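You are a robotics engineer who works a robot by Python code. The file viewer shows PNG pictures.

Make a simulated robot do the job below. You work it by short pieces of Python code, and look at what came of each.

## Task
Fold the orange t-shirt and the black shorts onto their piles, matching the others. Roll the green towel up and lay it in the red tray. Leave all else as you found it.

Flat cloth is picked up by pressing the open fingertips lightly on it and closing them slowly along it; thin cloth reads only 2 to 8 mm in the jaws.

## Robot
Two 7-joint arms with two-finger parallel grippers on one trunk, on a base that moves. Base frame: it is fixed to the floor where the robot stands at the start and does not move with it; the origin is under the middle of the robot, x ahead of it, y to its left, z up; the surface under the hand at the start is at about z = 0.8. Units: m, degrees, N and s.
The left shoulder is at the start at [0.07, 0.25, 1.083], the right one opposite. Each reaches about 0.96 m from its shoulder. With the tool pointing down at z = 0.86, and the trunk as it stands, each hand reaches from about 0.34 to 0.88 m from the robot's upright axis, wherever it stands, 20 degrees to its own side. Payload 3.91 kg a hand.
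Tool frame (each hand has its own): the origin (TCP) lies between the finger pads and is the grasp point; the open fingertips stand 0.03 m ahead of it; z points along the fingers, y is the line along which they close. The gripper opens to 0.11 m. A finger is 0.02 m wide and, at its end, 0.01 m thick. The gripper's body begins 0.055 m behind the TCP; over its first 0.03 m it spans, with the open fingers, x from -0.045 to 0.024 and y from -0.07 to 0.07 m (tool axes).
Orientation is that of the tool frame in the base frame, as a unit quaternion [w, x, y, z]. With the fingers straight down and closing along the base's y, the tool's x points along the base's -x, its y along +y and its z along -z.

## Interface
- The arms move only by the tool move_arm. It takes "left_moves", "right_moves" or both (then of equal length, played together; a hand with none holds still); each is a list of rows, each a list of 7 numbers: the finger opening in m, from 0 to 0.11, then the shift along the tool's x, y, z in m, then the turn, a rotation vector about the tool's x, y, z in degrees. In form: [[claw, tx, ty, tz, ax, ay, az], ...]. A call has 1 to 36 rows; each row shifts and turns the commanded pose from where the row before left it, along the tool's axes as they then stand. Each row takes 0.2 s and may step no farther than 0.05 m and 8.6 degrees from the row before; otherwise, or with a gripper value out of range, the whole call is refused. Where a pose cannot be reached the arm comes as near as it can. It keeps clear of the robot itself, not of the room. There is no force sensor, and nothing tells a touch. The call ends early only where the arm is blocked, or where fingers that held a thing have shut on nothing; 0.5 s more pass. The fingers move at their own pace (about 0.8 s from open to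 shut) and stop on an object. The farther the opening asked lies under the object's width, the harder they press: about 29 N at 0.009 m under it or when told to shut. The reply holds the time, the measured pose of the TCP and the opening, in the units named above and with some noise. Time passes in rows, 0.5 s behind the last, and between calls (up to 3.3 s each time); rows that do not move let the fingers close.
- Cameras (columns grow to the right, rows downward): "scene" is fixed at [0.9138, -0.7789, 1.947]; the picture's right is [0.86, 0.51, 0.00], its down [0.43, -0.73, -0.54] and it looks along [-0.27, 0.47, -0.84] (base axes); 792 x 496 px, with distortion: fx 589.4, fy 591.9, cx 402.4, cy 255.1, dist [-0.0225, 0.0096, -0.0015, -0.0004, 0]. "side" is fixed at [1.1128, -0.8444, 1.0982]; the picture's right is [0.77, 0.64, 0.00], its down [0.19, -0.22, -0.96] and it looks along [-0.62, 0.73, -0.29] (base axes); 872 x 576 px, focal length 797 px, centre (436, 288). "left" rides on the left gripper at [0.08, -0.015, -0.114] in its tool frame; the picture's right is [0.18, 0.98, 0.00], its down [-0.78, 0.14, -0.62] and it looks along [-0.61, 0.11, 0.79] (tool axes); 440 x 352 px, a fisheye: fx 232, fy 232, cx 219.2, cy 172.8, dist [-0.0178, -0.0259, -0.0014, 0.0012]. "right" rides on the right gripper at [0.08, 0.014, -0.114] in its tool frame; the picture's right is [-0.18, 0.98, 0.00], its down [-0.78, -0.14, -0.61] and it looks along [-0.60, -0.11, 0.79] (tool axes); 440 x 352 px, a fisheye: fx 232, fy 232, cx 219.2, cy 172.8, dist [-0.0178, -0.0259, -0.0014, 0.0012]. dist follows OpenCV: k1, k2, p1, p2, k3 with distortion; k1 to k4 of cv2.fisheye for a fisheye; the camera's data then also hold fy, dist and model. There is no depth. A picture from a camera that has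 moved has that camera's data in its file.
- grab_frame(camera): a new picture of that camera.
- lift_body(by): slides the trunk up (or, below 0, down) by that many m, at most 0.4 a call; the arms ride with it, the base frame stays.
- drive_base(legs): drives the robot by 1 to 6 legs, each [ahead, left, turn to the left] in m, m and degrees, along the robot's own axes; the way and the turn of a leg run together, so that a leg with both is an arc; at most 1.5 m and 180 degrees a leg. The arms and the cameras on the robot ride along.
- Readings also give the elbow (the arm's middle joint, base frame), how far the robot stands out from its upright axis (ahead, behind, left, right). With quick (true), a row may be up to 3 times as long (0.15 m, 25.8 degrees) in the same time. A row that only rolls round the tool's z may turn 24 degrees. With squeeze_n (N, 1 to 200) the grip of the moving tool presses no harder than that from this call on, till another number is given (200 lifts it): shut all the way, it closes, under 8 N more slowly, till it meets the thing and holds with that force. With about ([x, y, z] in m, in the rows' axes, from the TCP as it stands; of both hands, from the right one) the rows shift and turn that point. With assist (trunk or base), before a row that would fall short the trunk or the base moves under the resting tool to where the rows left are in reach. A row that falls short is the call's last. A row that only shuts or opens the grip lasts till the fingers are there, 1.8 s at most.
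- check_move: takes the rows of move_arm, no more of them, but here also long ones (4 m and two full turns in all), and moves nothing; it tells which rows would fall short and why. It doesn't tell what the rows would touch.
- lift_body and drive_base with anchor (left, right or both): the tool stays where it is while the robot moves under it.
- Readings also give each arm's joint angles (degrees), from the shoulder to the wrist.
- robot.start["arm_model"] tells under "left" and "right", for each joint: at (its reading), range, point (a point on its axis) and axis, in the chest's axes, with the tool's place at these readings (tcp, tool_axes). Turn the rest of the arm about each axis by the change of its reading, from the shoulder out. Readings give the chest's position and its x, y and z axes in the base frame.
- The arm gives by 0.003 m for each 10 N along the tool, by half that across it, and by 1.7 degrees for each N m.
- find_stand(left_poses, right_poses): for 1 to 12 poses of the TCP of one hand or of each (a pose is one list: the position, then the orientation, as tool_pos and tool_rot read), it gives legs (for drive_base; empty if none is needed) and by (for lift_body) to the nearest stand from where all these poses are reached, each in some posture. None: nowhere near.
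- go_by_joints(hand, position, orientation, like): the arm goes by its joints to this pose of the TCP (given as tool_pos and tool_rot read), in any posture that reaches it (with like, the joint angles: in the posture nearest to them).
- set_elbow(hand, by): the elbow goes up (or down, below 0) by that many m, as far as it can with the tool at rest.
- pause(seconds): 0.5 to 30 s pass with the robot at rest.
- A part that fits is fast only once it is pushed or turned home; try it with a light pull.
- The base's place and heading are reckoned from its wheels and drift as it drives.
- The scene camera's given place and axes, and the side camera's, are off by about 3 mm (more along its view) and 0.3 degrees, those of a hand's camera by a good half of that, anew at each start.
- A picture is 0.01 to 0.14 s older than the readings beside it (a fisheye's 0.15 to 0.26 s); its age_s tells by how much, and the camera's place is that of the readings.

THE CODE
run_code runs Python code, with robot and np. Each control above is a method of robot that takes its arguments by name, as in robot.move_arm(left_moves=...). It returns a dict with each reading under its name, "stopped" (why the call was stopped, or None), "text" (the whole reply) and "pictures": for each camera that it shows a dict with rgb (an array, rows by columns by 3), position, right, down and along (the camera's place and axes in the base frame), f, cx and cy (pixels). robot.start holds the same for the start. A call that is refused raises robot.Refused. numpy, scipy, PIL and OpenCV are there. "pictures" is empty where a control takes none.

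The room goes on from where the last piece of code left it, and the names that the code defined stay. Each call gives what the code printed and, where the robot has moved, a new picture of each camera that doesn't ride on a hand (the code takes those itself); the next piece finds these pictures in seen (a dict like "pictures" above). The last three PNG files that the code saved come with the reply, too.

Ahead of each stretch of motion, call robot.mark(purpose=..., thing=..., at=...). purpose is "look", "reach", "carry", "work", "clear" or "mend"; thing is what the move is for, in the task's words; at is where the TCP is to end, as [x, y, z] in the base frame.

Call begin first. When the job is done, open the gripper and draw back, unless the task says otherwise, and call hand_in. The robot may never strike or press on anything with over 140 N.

Request:
begin()

```text
The code runs in /workdir/runs/start0.
time_s: 0.0
left_tool_pos: [0.4912, 0.0972, 1.047]
left_tool_rot: [0.002, 0.001, 1.0, 0.001]
left_opening: 0.11
left_joint angles: [106.4, 33.5, -85.1, 111.0, 107.5, -97.9, 79.3]
left_elbow: [0.4, 0.4539, 1.1821]
right_tool_pos: [0.4492, -0.3582, 1.0401]
right_tool_rot: [-0.003, -0.002, 1.0, 0.001]
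right_opening: 0.11
right_joint angles: [130.5, 70.2, -112.1, 120.3, -70.4, 97.6, -131.4]
right_elbow: [0.191, -0.62, 1.177]
trunk travel left (down, up): [-0.518, 0.422]
robot x, y, heading: [-0.0003, 0.0006, 0.1]
stands out: [0.54, 0.29, 0.52, 0.7]
chest position: [0.0037, -0.0009, 1.0829]
chest axes: [[1.0, 0.0, -0.0034], [0.0, 1.0, 0.0009], [0.0034, -0.0009, 1.0]]
at 0 s; pictures: scene, side
```

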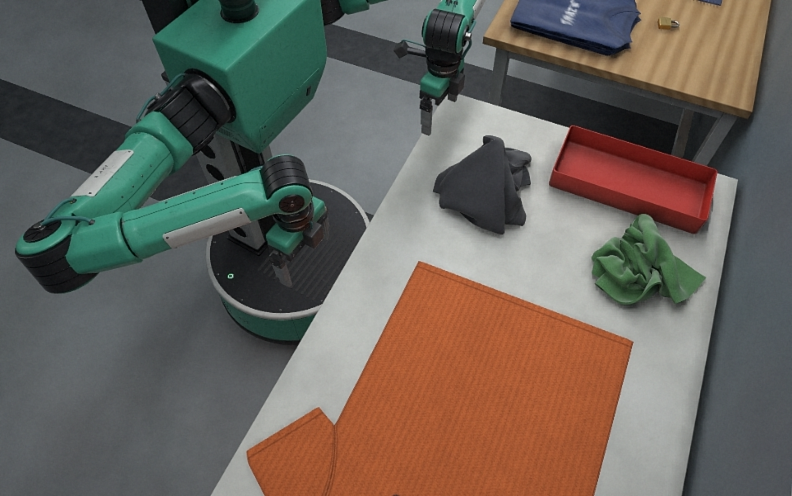

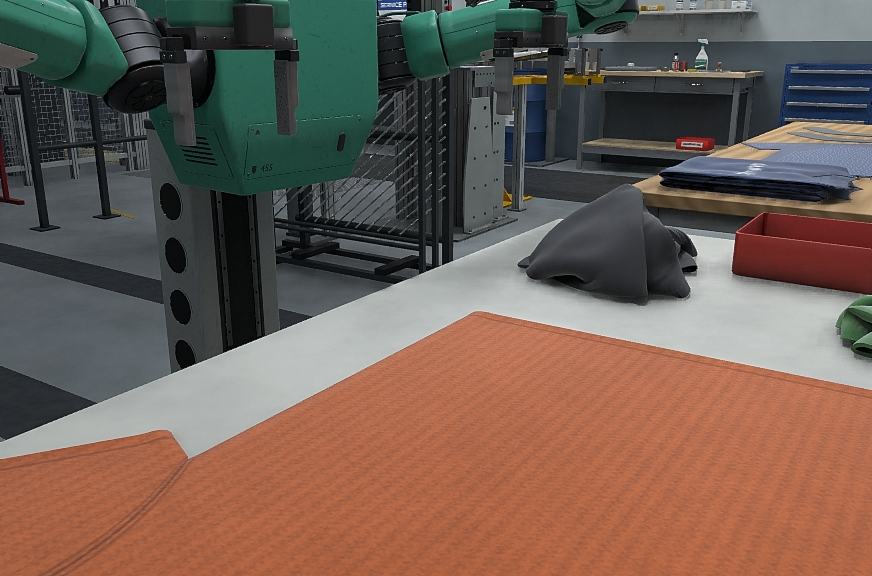

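```python
import numpy as np, cv2, json
from PIL import Image
print(robot.start.keys())
print({k:v for k,v in robot.start.items() if k not in ('pictures','text')})
P={}
for c in ['scene','side','left','right']:
    r=robot.grab_frame(camera=c)
    P[c]=r['pictures'][c]
    print(c,{k:v for k,v in P[c].items() if k!='rgb'})
def save(p,name,s=1):
    im=Image.fromarray(p['rgb'] if isinstance(p,dict) else p)
    if s!=1: im=im.resize((int(im.width*s),int(im.height*s)),Image.LANCZOS)
    im.save(name)
save(P['scene'],'scene.png',2); save(P['left'],'left.png',2); save(P['right'],'right.png',2)
```

```text
dict_keys(['stopped', 'text', 'time_s', 'left_tool_pos', 'left_tool_rot', 'left_opening', 'left_joint angles', 'left_elbow', 'right_tool_pos', 'right_tool_rot', 'right_opening', 'right_joint angles', 'right_elbow', 'trunk travel left (down, up)', 'robot x, y, heading', 'stands out', 'chest position', 'chest axes', 'pictures', 'arm_model'])
{'stopped': None, 'time_s': 0.0, 'left_tool_pos': [0.4912, 0.0972, 1.047], 'left_tool_rot': [0.002, 0.001, 1.0, 0.001], 'left_opening': 0.11, 'left_joint angles': [106.4, 33.5, -85.1, 111.0, 107.5, -97.9, 79.3], 'left_elbow': [0.4, 0.4539, 1.1821], 'right_tool_pos': [0.4492, -0.3582, 1.0401], 'right_tool_rot': [-0.003, -0.002, 1.0, 0.001], 'right_opening': 0.11, 'right_joint angles': [130.5, 70.2, -112.1, 120.3, -70.4, 97.6, -131.4], 'right_elbow': [0.191, -0.62, 1.177], 'trunk travel left (down, up)': [-0.518, 0.422], 'robot x, y, heading': [-0.0003, 0.0006, 0.1], 'stands out': [0.54, 0.29, 0.52, 0.7], 'chest position': [0.0037, -0.0009, 1.0829], 'chest axes': [[1.0, 0.0, -0.0034], [0.0, 1.0, 0.0009], [0.0034, -0.0009, 1.0]], 'arm_model': {'left': {'at': [106.37, 33.46, -85.08, 110.99, 107.5, -97.86, 79.25], 'range': [[-66.0, 170.0], [-23.0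, 147.0], [-147.0, 147.0], [2.0, 144.0], [-164.0, 164.0], [-115.0, 115.0], [-172.0, 172.0]], 'point': [[0.0663, 0.1754, 0.0004], [0.0663, 0.251, 0.0003], [0.1623, 0.3172, 0.0288], [0.3962, 0.455, 0.1001], [0.4364, 0.3441, 0.1226], [0.4822, 0.0992, 0.1575], [0.4828, 0.0992, 0.1025]], 'axis': [[0.0, -1.0, 0.0009], [-0.2851, 0.0009, 0.9585], [-0.7997, -0.5515, -0.2374], [0.3294, -0.0724, -0.9414], [-0.1823, 0.9734, -0.1386], [-0.9826, -0.1854, -0.0101], [-0.0102, 0.0, 0.9999]], 'slides': [False, False, False, False, False, False, False], 'tcp': [0.4842, 0.0992, -0.0325], 'tool_axes': [[-0.9999, 0.0011, -0.0102], [0.0011, 1.0, 0.0], [0.0102, 0.0, -0.9999]]}, 'right': {'at': [130.54, 70.23, -112.1, 120.32, -70.35, 97.64, -131.42], 'range': [[-66.0, 170.0], [-23.0, 147.0], [-147.0, 147.0], [2.0, 144.0], [-164.0, 164.0], [-115.0, 115.0], [-172.0, 172.0]], 'point': [[0.0663, -0.1734, 0.0007], [0.0663, -0.249, 0.0008], [0.0971, -0.3619, 0.0274], [0.187, -0.6191, 0.0951], [0.2779, -0.5439, 0.1175], [0.4421, -0.3563, 0.1509], [0.4422, -0.3563, 0.0959]], 'axis': [[0.0, -1.0, 0.0009], [0.6525, -0.0007, -0.7578], [0.2563, -0.9409, 0.2215], [-0.3362, 0.1281, 0.933], [0.6529, 0.7457, 0.1329], [-0.7523, 0.6589, -0.0011], [0.0008, -0.0008, -1.0]], 'slides': [False, False, False, False, False, False, False], 'tcp': [0.4423, -0.3564, -0.0391], 'tool_axes': [[-1.0, -0.0037, -0.0008], [-0.0037, 1.0, -0.0008], [0.0008, -0.0008, -1.0]]}}}
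scene {'position': array([ 0.9138, -0.7789,  1.947 ]), 'right': array([0.8625, 0.506 , 0.    ]), 'down': array([ 0.4257, -0.7255, -0.5408]), 'along': array([-0.2736,  0.4664, -0.8412]), 'f': 589.4, 'cx': 402.4, 'cy': 255.1, 'fy': 591.9, 'dist': array([-0.0225,  0.0096, -0.0015, -0.0004,  0.    ]), 'model': 'radial', 'age_s': 0.101}
side {'position': array([ 1.1128, -0.8444,  1.0982]), 'right': array([0.7659, 0.6429, 0.    ]), 'down': array([ 0.1858, -0.2214, -0.9573]), 'along': array([-0.6155,  0.7332, -0.2891]), 'f': 797.1, 'cx': 436.0, 'cy': 288.0, 'age_s': 0.086}
left {'position': array([0.4106, 0.0829, 1.1604]), 'right': array([-0.178 ,  0.9841,  0.0018]), 'down': array([0.7742, 0.1388, 0.6176]), 'along': array([ 0.6075,  0.1113, -0.7865]), 'f': 232.0, 'cx': 219.2, 'cy': 172.8, 'fy': 232.0, 'dist': array([-0.0178, -0.0259, -0.0014,  0.0012]), 'model': 'fisheye', 'age_s': 0.212}
right {'position': array([ 0.3703, -0.3436,  1.1534]), 'right': array([ 1.739e-01,  9.847e-01, -1.000e-04]), 'down': array([ 0.7805, -0.1377,  0.6098]), 'along': array([ 0.6005, -0.106 , -0.7925]), 'f': 232.0, 'cx': 219.2, 'cy': 172.8, 'fy': 232.0, 'dist': array([-0.0178, -0.0259, -0.0014,  0.0012]), 'model': 'fisheye', 'age_s': 0.231}
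at 0 s; pictures: scene.png, left.png, right.png
```

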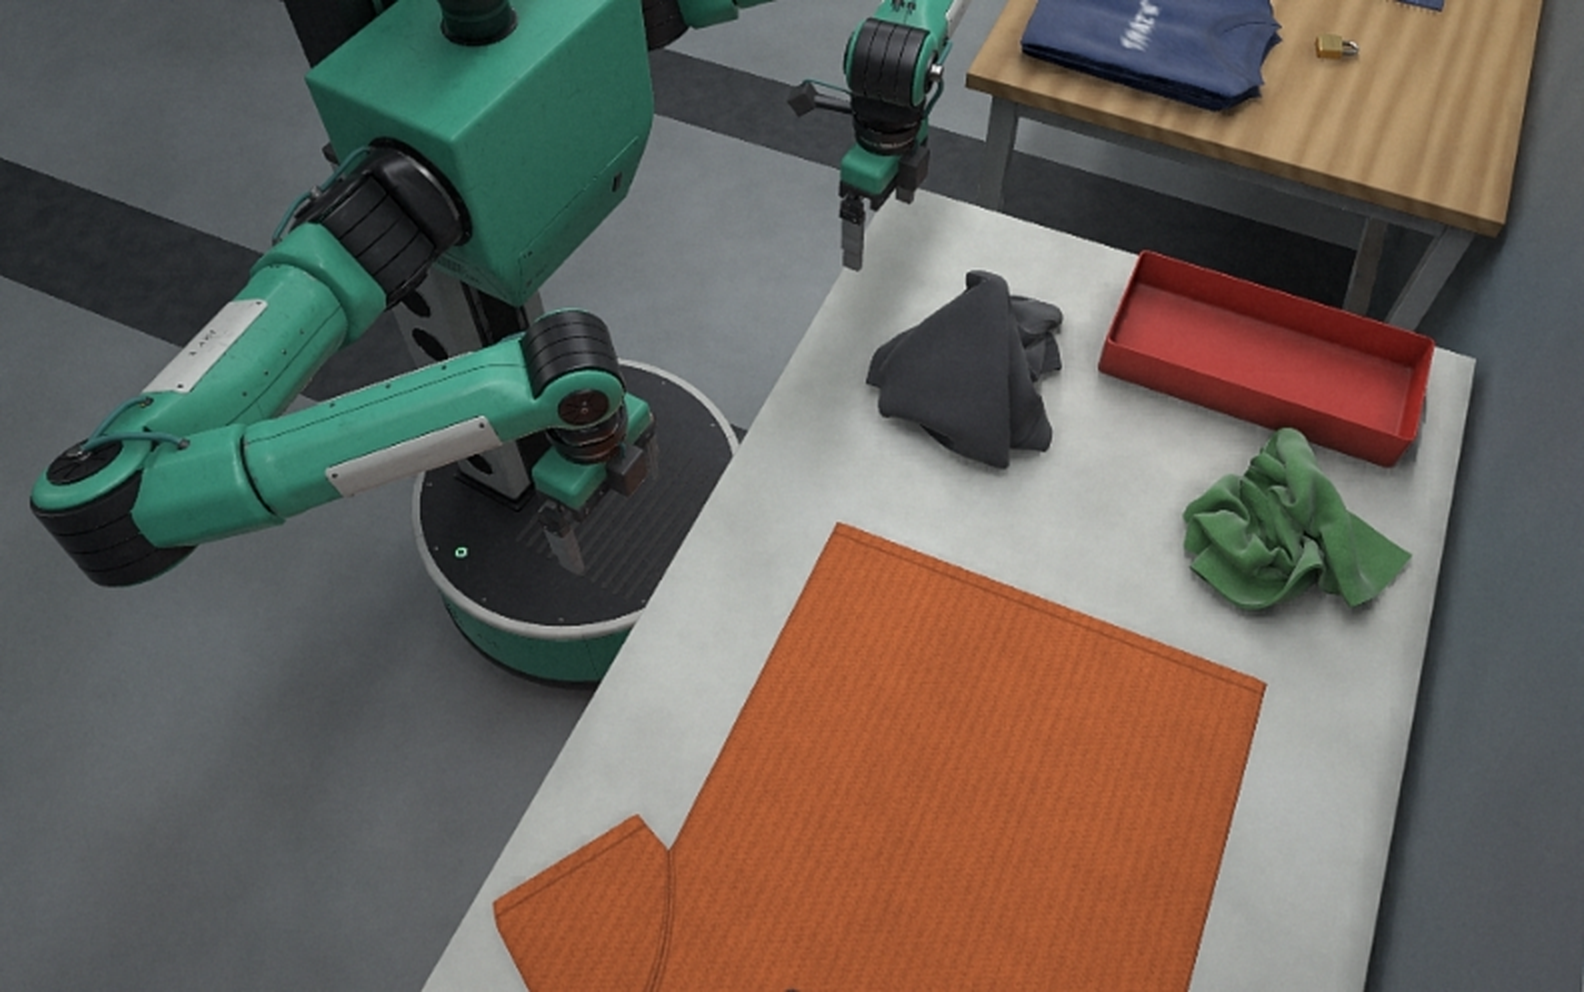

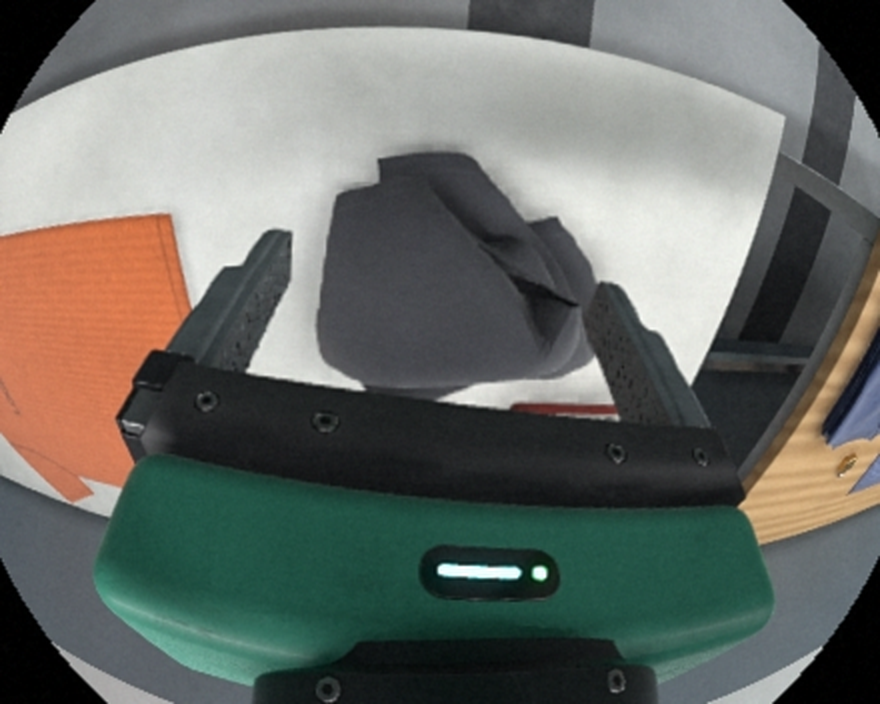

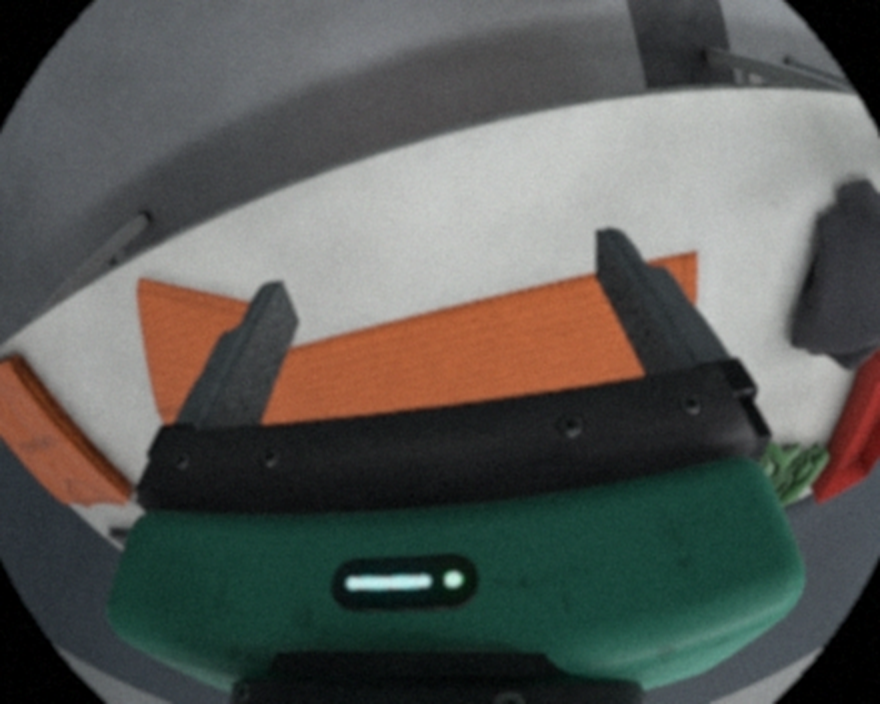

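```python
lib = r'''
import numpy as np, cv2
from PIL import Image
from scipy.spatial.transform import Rotation as Rot
def camR(p): return np.array([p['right'],p['down'],p['along']],float)
def proj(p,X):
    X=np.asarray(X,float); sh=X.shape[:-1]
    c=(X.reshape(-1,3)-np.array(p['position']))@camR(p).T
    f=p['f']; fy=p.get('fy',f); d=p.get('dist'); m=p.get('model')
    if m=='fisheye':
        r=np.hypot(c[:,0],c[:,1])+1e-12; th=np.arctan2(r,c[:,2])
        td=th*(1+d[0]*th**2+d[1]*th**4+d[2]*th**6+d[3]*th**8)
        x=c[:,0]/r*td; y=c[:,1]/r*td
        bad=th>1.45
    else:
        x=c[:,0]/c[:,2]; y=c[:,1]/c[:,2]; bad=c[:,2]<=0.01
        if d is not None:
            r2=x*x+y*y; k=1+d[0]*r2+d[1]*r2**2+d[4]*r2**3
            x,y=x*k+2*d[2]*x*y+d[3]*(r2+2*x*x), y*k+d[2]*(r2+2*y*y)+2*d[3]*x*y
            bad|=r2>1.5
    uv=np.stack([x*f+p['cx'],y*fy+p['cy']],1); uv[bad]=-1e4
    return uv.reshape(sh+(2,))
def ray(p,u,v):
    f=p['f']; fy=p.get('fy',f); d=p.get('dist'); m=p.get('model')
    x=(u-p['cx'])/f; y=(v-p['cy'])/fy
    if m=='fisheye':
        td=np.hypot(x,y)+1e-12; th=td
        for i in range(60):
            g=th*(1+d[0]*th**2+d[1]*th**4+d[2]*th**6+d[3]*th**8)-td
            dg=1+3*d[0]*th**2+5*d[1]*th**4+7*d[2]*th**6+9*d[3]*th**8
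            th-=g/dg
        c=np.array([np.sin(th)*x/td,np.sin(th)*y/td,np.cos(th)])
    else:
        if d is not None:
            x0,y0=x,y
            for i in range(20):
                r2=x*x+y*y; k=1+d[0]*r2+d[1]*r2**2+d[4]*r2**3
                x,y=(x0-2*d[2]*x*y-d[3]*(r2+2*x*x))/k,(y0-d[2]*(r2+2*y*y)-2*d[3]*x*y)/k
        c=np.array([x,y,1.])
    w=camR(p).T@c
    return w/np.linalg.norm(w)
def onz(p,u,v,z=0.8):
    w=ray(p,u,v); o=np.array(p['position']); return o+w*(z-o[2])/w[2]
def tri(*obs):
    A=np.zeros((3,3)); b=np.zeros(3)
    for p,u,v in obs:
        w=ray(p,u,v); M=np.eye(3)-np.outer(w,w); A+=M; b+=M@np.array(p['position'])
    X=np.linalg.solve(A,b)
    err=[np.linalg.norm(np.cross(X-np.array(p['position']),ray(p,u,v))) for p,u,v in obs]
    return X,np.round(err,4)
def save(p,name,s=1,crop=None):
    im=Image.fromarray(p['rgb'] if isinstance(p,dict) else p)
    if crop: im=im.crop(crop)
    if s!=1: im=im.resize((int(im.width*s),int(im.height*s)),Image.LANCZOS)
    im.save(name)
def ortho(p,xr,yr,z=0.8,res=0.001,name=None,grid=0.1,gain=1.0,gamma=1.0):
    # picture: up = +x, left = +y
    xs=np.arange(xr[1],xr[0],-res); ys=np.arange(yr[1],yr[0],-res)
    X=np.stack([*np.meshgrid(xs,ys,indexing='ij'),np.full((len(xs),len(ys)),z)],-1)
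    uv=proj(p,X).astype(np.float32)
    im=cv2.remap(p['rgb'],uv[...,0],uv[...,1],cv2.INTER_CUBIC)
    if gain!=1 or gamma!=1: im=np.clip(255*(im/255.*gain)**gamma,0,255).astype(np.uint8)
    if grid:
        ov=im.copy()
        for x in np.arange(np.ceil(xr[0]/grid)*grid,xr[1],grid):
            r=int(round((xr[1]-x)/res)); cv2.line(ov,(0,r),(im.shape[1],r),(0,255,255),1)
        for y in np.arange(np.ceil(yr[0]/grid)*grid,yr[1],grid):
            c=int(round((yr[1]-y)/res)); cv2.line(ov,(c,0),(c,im.shape[0]),(0,255,255),1)
        im=cv2.addWeighted(im,0.75,ov,0.25,0)
        for x in np.arange(np.ceil(xr[0]/grid)*grid,xr[1],grid):
            r=int(round((xr[1]-x)/res)); cv2.putText(im,'%.2f'%x,(2,r-2),0,0.42,(255,255,0),1)
        for y in np.arange(np.ceil(yr[0]/grid)*grid,yr[1],grid):
            c=int(round((yr[1]-y)/res)); cv2.putText(im,'%.2f'%y,(c+2,12),0,0.42,(255,255,0),1)
    if name: Image.fromarray(im).save(name)
    return im
'''
open('lib.py','w').write(lib); exec(lib)
P0=P
ortho(P['scene'],(0.2,1.3),(-0.9,1.0),res=0.0013,name='o1.png')
ortho(P['right'],(0.2,1.3),(-1.6,0.4),res=0.0015,name='o2.png')
ortho(P['left'],(0.2,1.3),(-0.9,1.3),res=0.0015,name='o3.png')
```

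```text
at 0 s; pictures: o1.png, o2.png, o3.png
```

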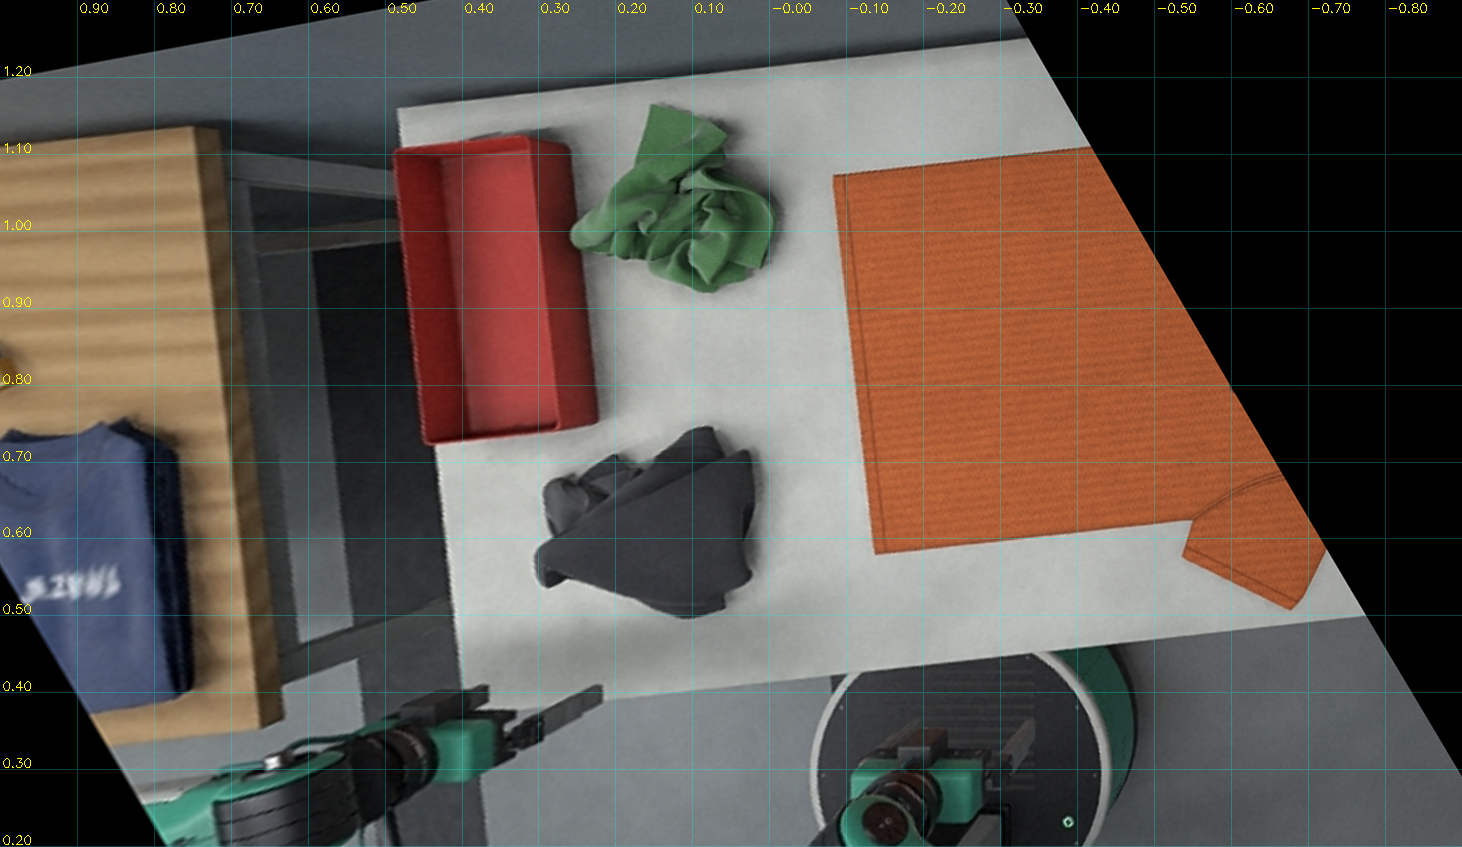

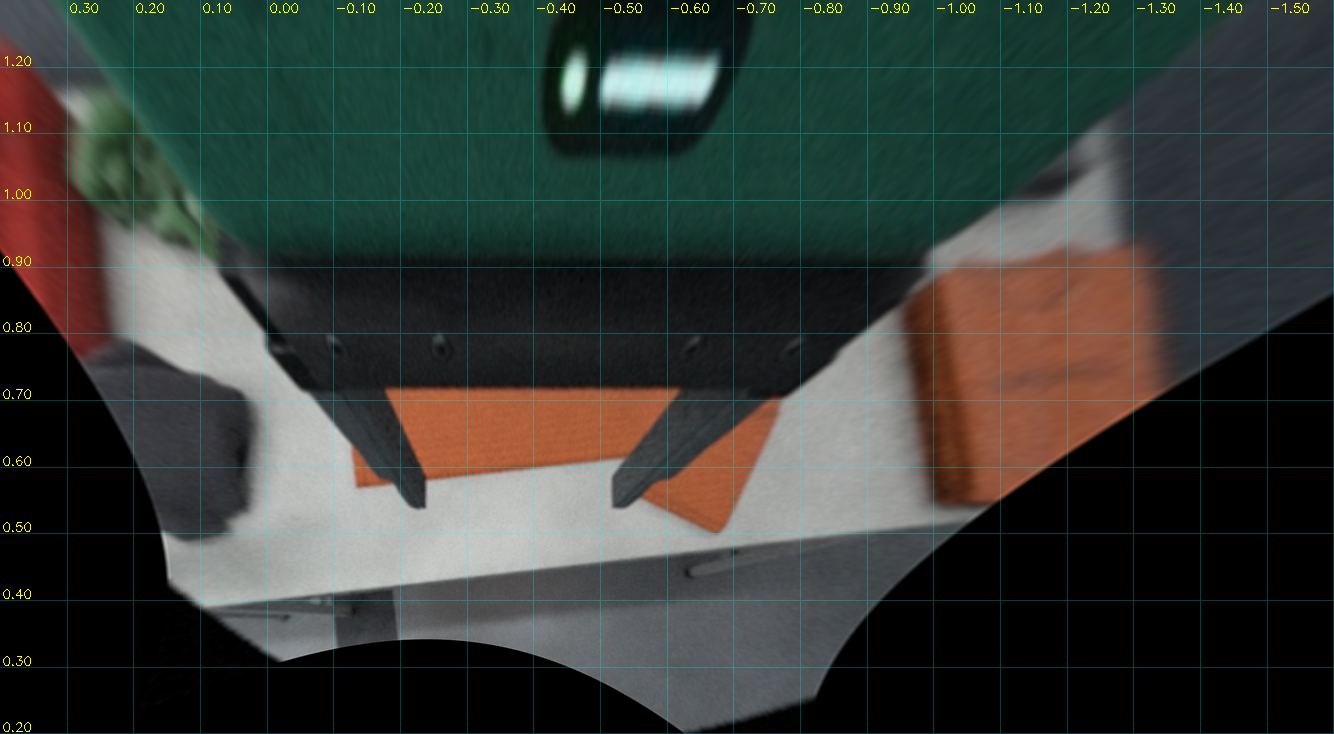

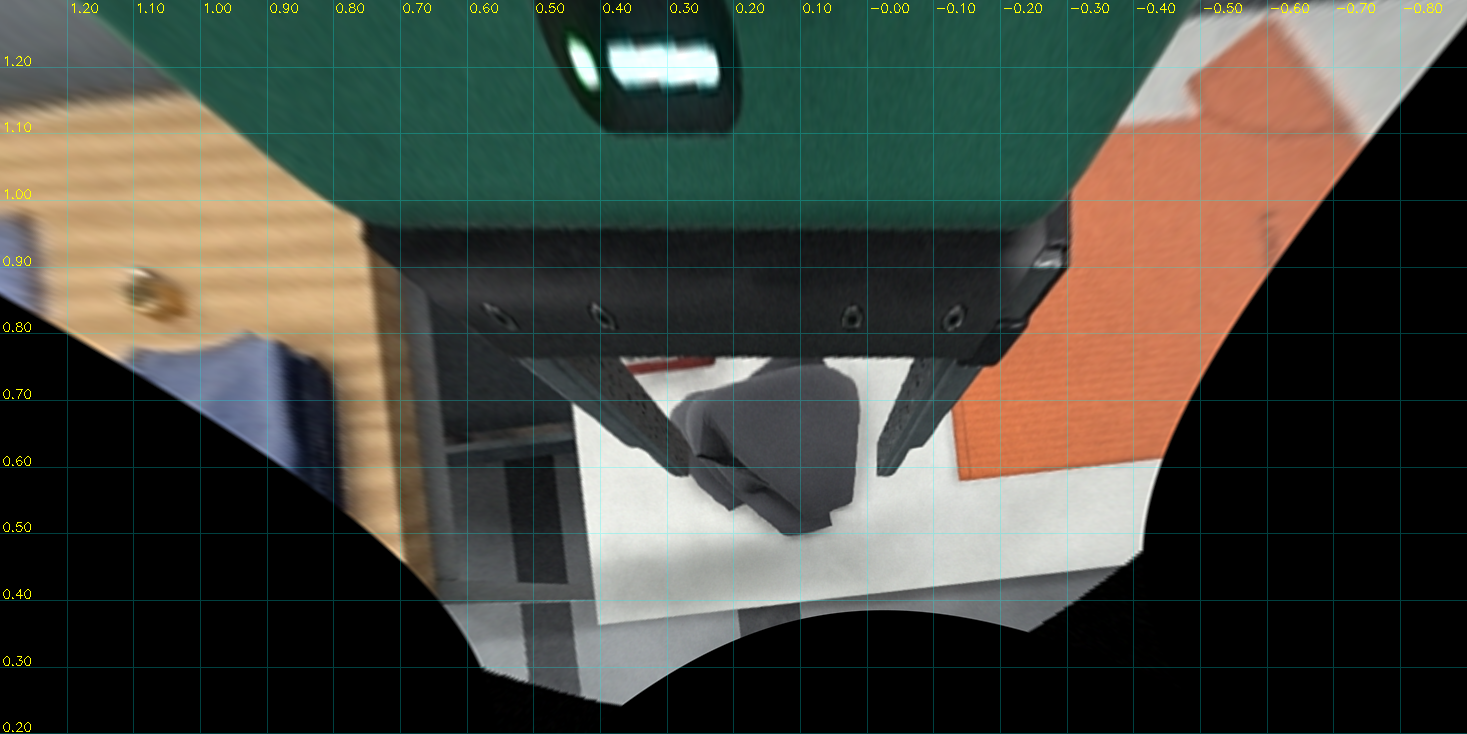

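```python
save(P['side'],'a.png',4,(600,100,872,260))
save(P['right'],'b.png',8,(0,150,110,300))
save(P['scene'],'c.png',4,(400,100,740,330))
```

```text
at 0 s; pictures: a.png, b.png, c.png
```

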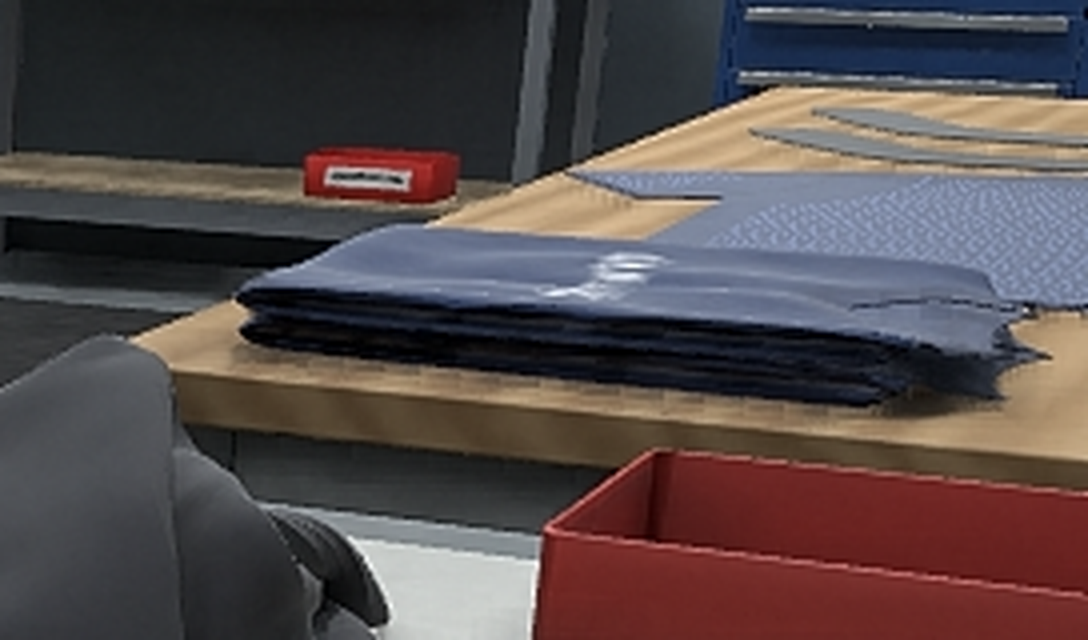

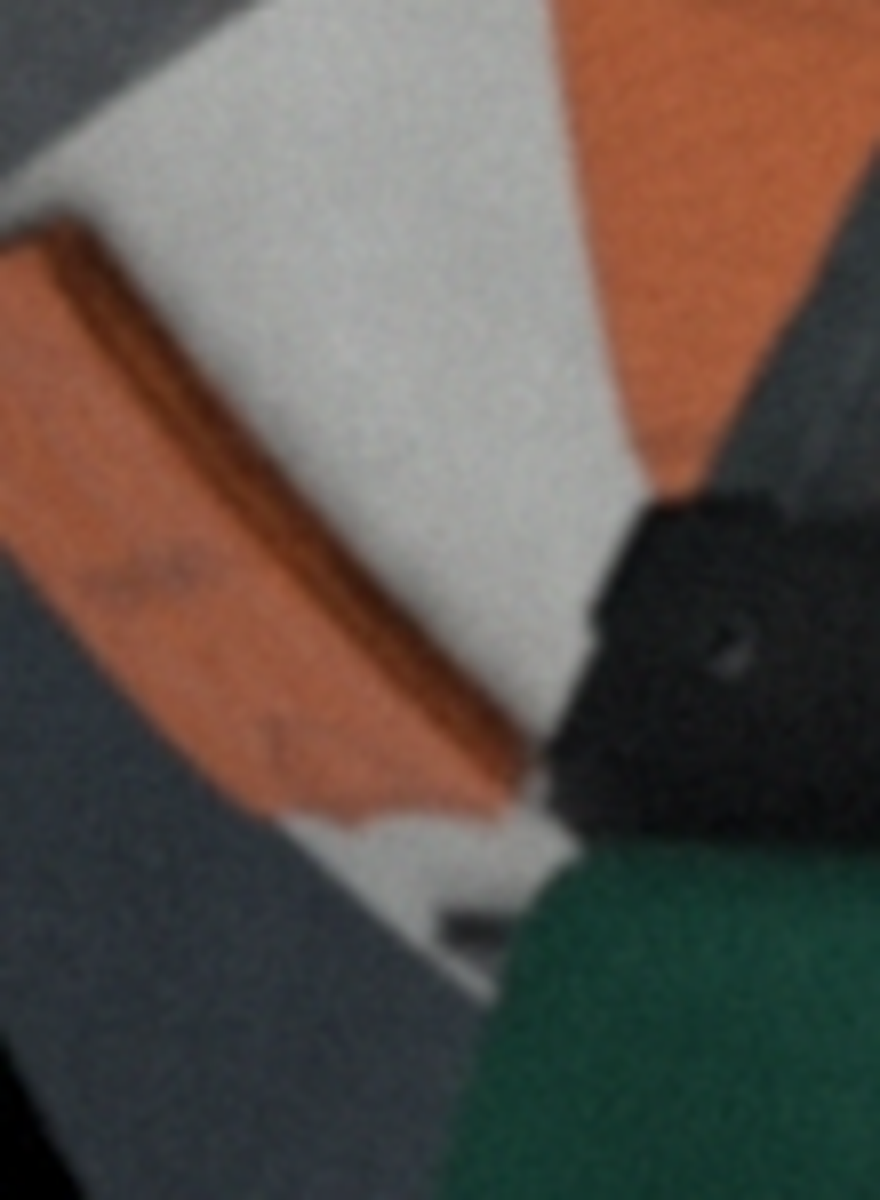

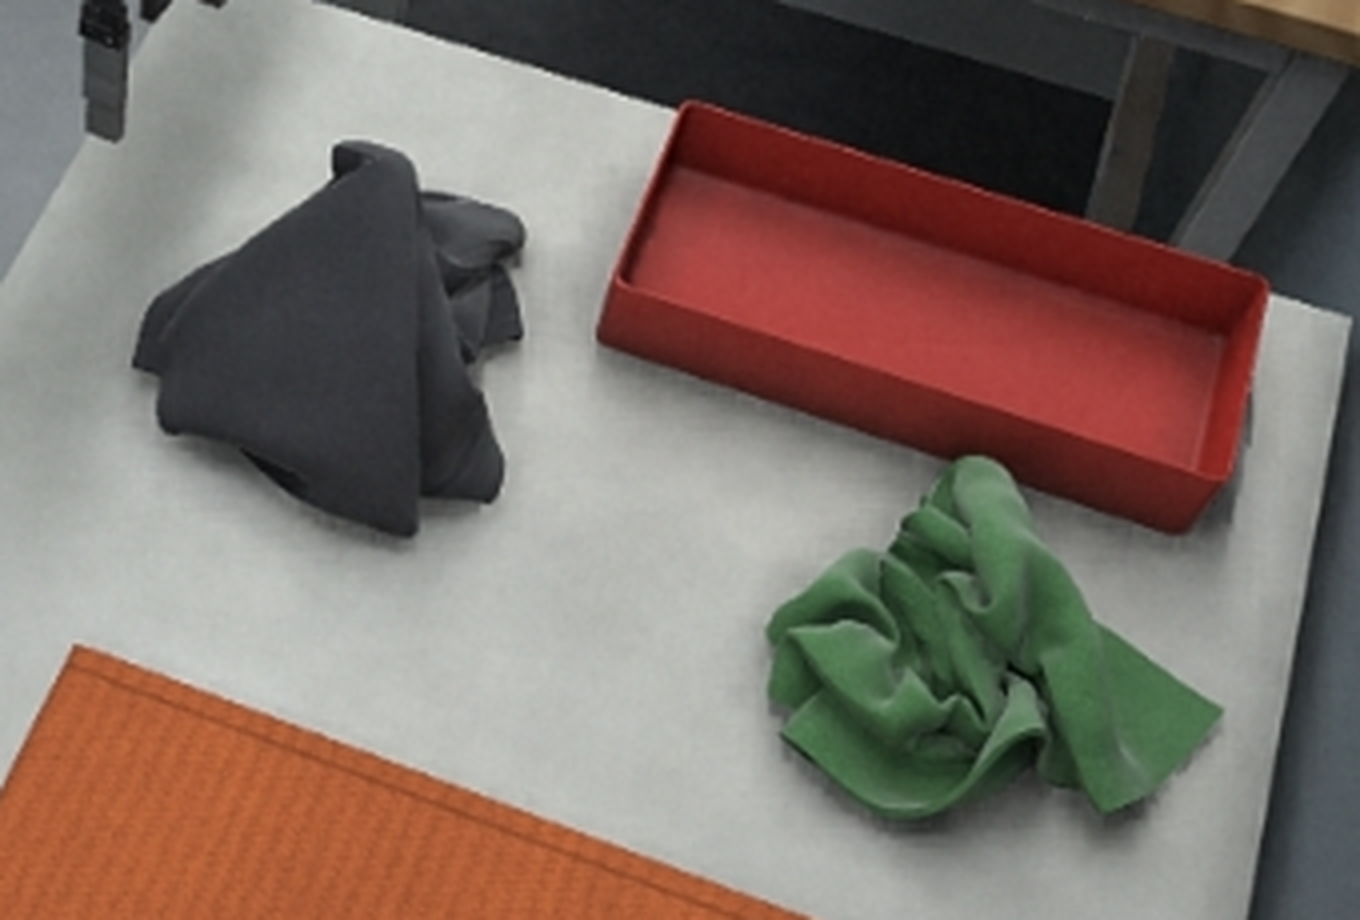

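```python
S,D,L,R_=P['scene'],P['side'],P['left'],P['right']
print('chest corner',tri((S,262,152),(D,245,194)))
print('chest corner2',tri((S,318,105),(D,355,162)))
print('hem corner',tri((S,419,261.5),(D,477,311),(L,85,106.5),(R_,348.5,126)))
print('hem corner',tri((S,419,261.5),(D,477,311)))
print('armpit',tri((S,336,425),(D,188,459)))
print('sleeve',tri((S,319,407.5),(D,167,430)))
print('table corner',tri((L,392,58),(D,562,219)))
for uv in [(738,179),(683,495),(211,495),(370,225),(419,261.5),(633,342),(247,452),(319,407.5),(336,425)]:
    print(uv,onz(S,*uv).round(3))
save(D,'a.png',2)
```

```text
chest corner (array([ 0.1257381 , -0.11175074,  0.88616853]), array([0.004, 0.004]))
chest corner2 (array([0.17703868, 0.06485723, 0.919821  ]), array([0.0006, 0.0006]))
hem corner (array([ 0.57778812, -0.13479017,  0.79974888]), array([0.0052, 0.0027, 0.003 , 0.0066]))
hem corner (array([ 0.58414298, -0.14116491,  0.80494194]), array([0.0004, 0.0004]))
armpit (array([ 0.62731848, -0.55144443,  0.80258716]), array([0.0028, 0.0028]))
sleeve (array([ 0.58030381, -0.53991157,  0.80665904]), array([0.0022, 0.0022]))
table corner (array([0.36401378, 0.40709079, 0.79566517]), array([0.0006, 0.0006]))
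(738, 179) [1.161 0.485 0.8  ]
(683, 495) [ 1.254 -0.334  0.8  ]
(211, 495) [ 0.502 -0.774  0.8  ]
(370, 225) [ 0.431 -0.109  0.8  ]
(419, 261.5) [ 0.582 -0.139  0.8  ]
(633, 342) [ 1.074 -0.084  0.8  ]
(247, 452) [ 0.51  -0.678  0.8  ]
(319, 407.5) [ 0.579 -0.537  0.8  ]
(336, 425) [ 0.628 -0.548  0.8  ]
at 0 s; pictures: a.png
```

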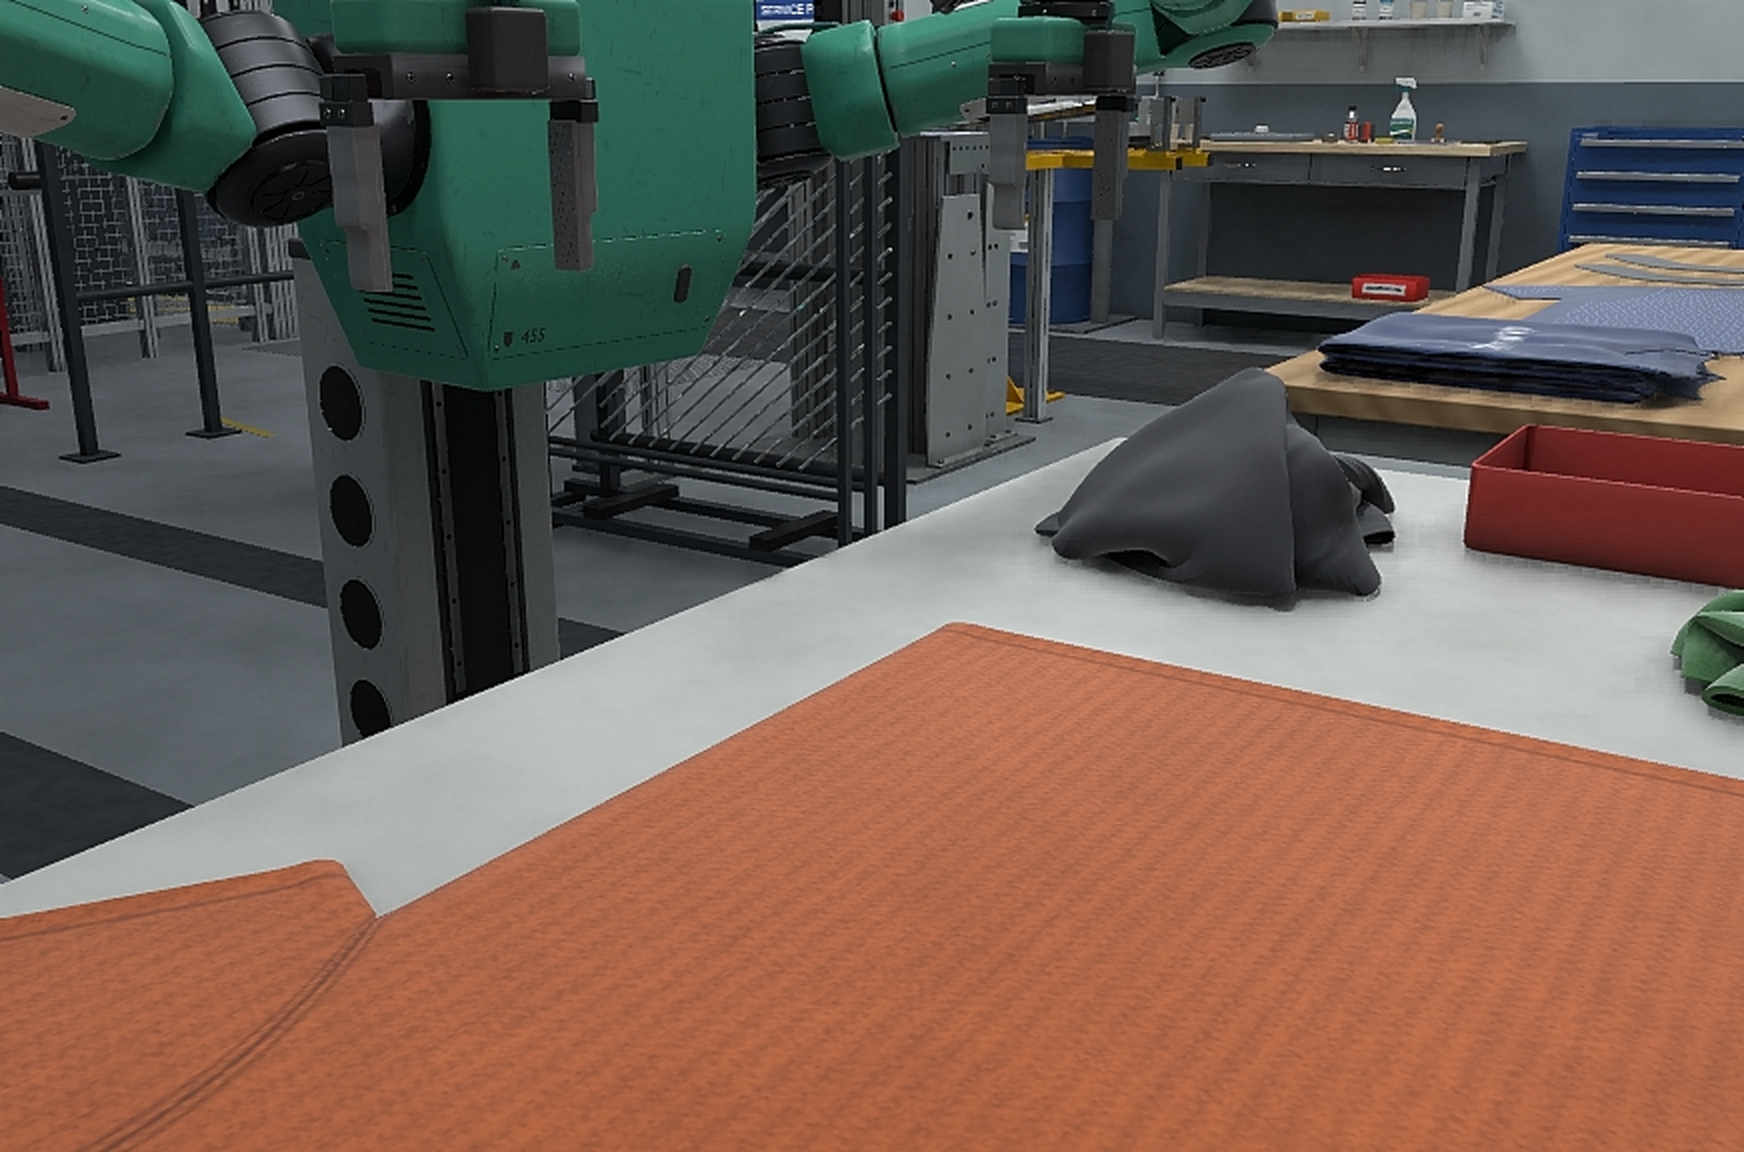

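```python
lib2 = r'''
from scipy.interpolate import PchipInterpolator
from scipy.spatial.transform import Slerp
TH=np.radians(6.3)
def Rz(a): return np.array([[np.cos(a),-np.sin(a),0],[np.sin(a),np.cos(a),0],[0,0,1.]])
RT=Rz(TH)            # table axes in base frame
G={'st':None,'cmd':{},'off':np.zeros(3),'dth':0.0}
def T2B(p): return RT@np.asarray(p,float)
def B2T(p): return RT.T@np.asarray(p,float)
def q2R(q): return Rot.from_quat([q[1],q[2],q[3],q[0]]).as_matrix()
def R2q(R):
    q=Rot.from_matrix(R).as_quat(); return [float(q[3]),float(q[0]),float(q[1]),float(q[2])]
R0=np.diag([-1.,1,-1])
def OR(yaw=0,tilt=0,roll=0):
    return Rot.from_euler('ZYX',[yaw,-tilt,roll],degrees=True).as_matrix()@R0
def ypr(R):
    e=Rot.from_matrix(R@R0).as_euler('ZYX',degrees=True); return np.round([e[0],-e[1],e[2]],1)
def meas(h):
    s=G['st']; return B2T(s[h+'_tool_pos']),RT.T@q2R(s[h+'_tool_rot']),s[h+'_opening']
def sync(hs=('left','right')):
    for h in hs:
        p,R,o=meas(h); c=G['cmd'].get(h); G['cmd'][h]=[p,R,c[2] if c else 0.11]
def base():
    b=G['st']['robot x, y, heading']; p=B2T([b[0],b[1],0]); return np.array([p[0],p[1],b[2]-np.degrees(TH)])
def show():
    s=G['st']
    for h in ('left','right'):
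        p,R,o=meas(h); c=G['cmd'][h]
        print(h,p.round(4),ypr(R),'open',o,'| d',(1000*(p-c[0])).round(1),'| q',s[h+'_joint angles'],'elb',B2T(s[h+'_elbow']).round(2))
    print('t',s['time_s'],'base',base().round(3),'chest z',s['chest position'][2],'stopped',s['stopped'])
def camT(p):
    q=dict(p)
    for k in ('position','right','down','along'): q[k]=RT.T@np.array(p[k],float)
    return q
def grab(c):
    r=robot.grab_frame(camera=c); return camT(r['pictures'][c])
def grabn(c,n=4):
    ps=[grab(c) for i in range(n)]; q=dict(ps[-1])
    q['rgb']=np.mean([p['rgb'].astype(float) for p in ps],0).round().astype(np.uint8)
    for k in ('position','right','down','along'): q[k]=np.mean([p[k] for p in ps],0)
    return q
def mark(purpose,thing,at): robot.mark(purpose=purpose,thing=thing,at=[round(float(x),4) for x in T2B(at)])
def legto(u,v,hd=0):
    b=base(); th=np.radians(hd-b[2]); d=(Rz(-np.radians(b[2]))@np.array([u-b[0],v-b[1],0]))[:2]
    if abs(th)>1e-4:
        V=np.array([[np.sin(th),-(1-np.cos(th))],[1-np.cos(th),np.sin(th)]])/th; d=np.linalg.solve(V,d)
    return [float(d[0]),float(d[1]),float(np.degrees(th))]
def drive(u,v,hd=0,**kw):
    G['st']=robot.drive_base(legs=[legto(u,v,hd)],**kw); sync(); show()
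def lift(by,**kw):
    G['st']=robot.lift_body(by=by,**kw); sync(); show()
def sample(h,wps,start=None,smooth=True):
    # wps: list of (rows, pos or None, R or None, claw or None)
    p,R,c=start or G['cmd'][h]
    ts=[0];ps=[np.array(p)];Rs=[R];cs=[c]
    for w in wps:
        w=list(w)+[None]*(4-len(w))
        ts.append(ts[-1]+w[0]); ps.append(ps[-1] if w[1] is None else np.array(w[1],float))
        Rs.append(Rs[-1] if w[2] is None else w[2]); cs.append(cs[-1] if w[3] is None else w[3])
    t=np.arange(1,ts[-1]+1)
    if smooth and len(ts)>2: pp=PchipInterpolator(ts,np.array(ps))(t)
    else: pp=np.stack([np.interp(t,ts,np.array(ps)[:,i]) for i in range(3)],1)
    RR=Slerp(ts,Rot.from_matrix(np.array(Rs)))(t).as_matrix()
    cc=np.interp(t,ts,cs)
    return [(pp[i],RR[i],float(cc[i])) for i in range(len(t))]
def torows(start,seq):
    p,R,c=start; rows=[]
    for p2,R2,c2 in seq:
        t=R.T@(p2-p); a=Rot.from_matrix(R.T@R2).as_rotvec(degrees=True)
        rows.append([float(np.clip(c2,0,0.11))]+[float(x) for x in t]+[float(x) for x in a]); p,R=p2,R2
    return rows
def plan(L=None,R=None,smooth=True,raw=False):
    seqs={}
    if L is not None: seqs['left']=L if raw else sample('left',L,smooth=smooth)
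    if R is not None: seqs['right']=R if raw else sample('right',R,smooth=smooth)
    n=max(len(s) for s in seqs.values())
    for h in seqs: seqs[h]=list(seqs[h])+[seqs[h][-1]]*(n-len(seqs[h]))
    rows={h:torows(G['cmd'][h],seqs[h]) for h in seqs}
    return seqs,rows,n
def check(L=None,R=None,smooth=True,raw=False):
    seqs,rows,n=plan(L,R,smooth,raw)
    for h in rows:
        a=np.array(rows[h]); print(h,'rows',n,'max step %.3f turn %.1f'%(np.linalg.norm(a[:,1:4],axis=1).max(),np.linalg.norm(a[:,4:],axis=1).max()))
    if n>36:
        idx=np.unique(np.linspace(0,n-1,36).round().astype(int))
        rows={h:torows(G['cmd'][h],[seqs[h][i] for i in idx]) for h in seqs}; print('idx',idx+1)
    r=robot.check_move(**{h+'_moves':rows[h] for h in rows}); print(r['text']); return r
def go(L=None,R=None,smooth=True,raw=False,quiet=False,**kw):
    seqs,rows,n=plan(L,R,smooth,raw)
    k=3 if kw.get('quick') else 1
    for h in rows:
        a=np.array(rows[h]); ms=np.linalg.norm(a[:,1:4],axis=1).max(); mt=np.linalg.norm(a[:,4:],axis=1).max()
        assert ms<=0.05*k and mt<=8.6*k,(h,ms,mt,np.linalg.norm(a[:,1:4],axis=1).round(3),np.linalg.norm(a[:,4:],axis=1).round(1))
    i=0; nc=int(np.ceil(n/36)); per=int(np.ceil(n/nc))
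    while i<n:
        j=min(n,i+per)
        G['st']=robot.move_arm(**{h+'_moves':rows[h][i:j] for h in rows},**kw)
        for h in rows: G['cmd'][h]=list(seqs[h][j-1])
        if G['st']['stopped']:
            print('STOPPED',G['st']['text']); sync(list(rows)); show(); return False
        i=j
    if not quiet: show()
    return True
'''
open('lib2.py','w').write(lib2); exec(lib2)
G['st']=robot.grab_frame(camera='scene')
print(G['st'].keys())
if 'left_tool_pos' not in G['st']: G['st']=robot.start
sync(); show()
S0,D0,L0,R0c=[camT(P0[c]) for c in ('scene','side','left','right')]
mark('reach','orange t-shirt',[0.65,-0.9,1.04])
drive(0.2,-0.55,0)
print(G['st']['text'])
L1=grabn('left');R1=grabn('right')
save(L1,'l.png',2);save(R1,'r.png',2)
```

```text
dict_keys(['stopped', 'text', 'taken', 'pictures'])
left [0.4989 0.0427 1.047 ] [-6.4  0.2  0.1] open 0.11 | d [0. 0. 0.] | q [106.4, 33.5, -85.1, 111.0, 107.5, -97.9, 79.3] elb [0.45 0.41 1.18]
right [ 0.4072 -0.4053  1.0401] [-6.1 -0.3  0.1] open 0.11 | d [0. 0. 0.] | q [130.5, 70.2, -112.1, 120.3, -70.4, 97.6, -131.4] elb [ 0.12 -0.64  1.18]
t 0.0 base [-0.0e+00  1.0e-03 -6.2e+00] chest z 1.0829 stopped None
left [ 0.688  -0.4628  1.0473] [0.  0.1 0.2] open 0.11 | d [0. 0. 0.] | q [106.4, 33.4, -85.1, 110.9, 107.6, -97.9, 79.2] elb [ 0.6  -0.11  1.18]
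right [ 0.6468 -0.9182  1.0396] [ 0.4 -0.3  0.1] open 0.11 | d [0. 0. 0.] | q [130.5, 70.2, -112.1, 120.3, -70.3, 97.7, -131.5] elb [ 0.39 -1.18  1.18]
t 3.7 base [ 0.196 -0.56   0.1  ] chest z 1.083 stopped None
time_s: 3.7
left_tool_pos: [0.7346, -0.3845, 1.0473]
left_tool_rot: [0.001, -0.055, 0.998, 0.002]
left_opening: 0.11
left_joint angles: [106.4, 33.4, -85.1, 110.9, 107.6, -97.9, 79.2]
left_elbow: [0.604, -0.0401, 1.182]
right_tool_pos: [0.7437, -0.8417, 1.0396]
right_tool_rot: [-0.003, -0.058, 0.998, 0.001]
right_opening: 0.11
right_joint angles: [130.5, 70.2, -112.1, 120.3, -70.3, 97.7, -131.5]
right_elbow: [0.5159, -1.13, 1.1769]
trunk travel left (down, up): [-0.518, 0.422]
robot x, y, heading: [0.2565, -0.5347, 6.4]
stands out: [0.54, 0.29, 0.52, 0.7]
chest position: [0.261, -0.5365, 1.083]
chest axes: [[0.9937, 0.1116, -0.0036], [-0.1116, 0.9938, 0.0014], [0.0037, -0.001, 1.0]]
at 4 s; pictures: scene, side, l.png, r.png
```

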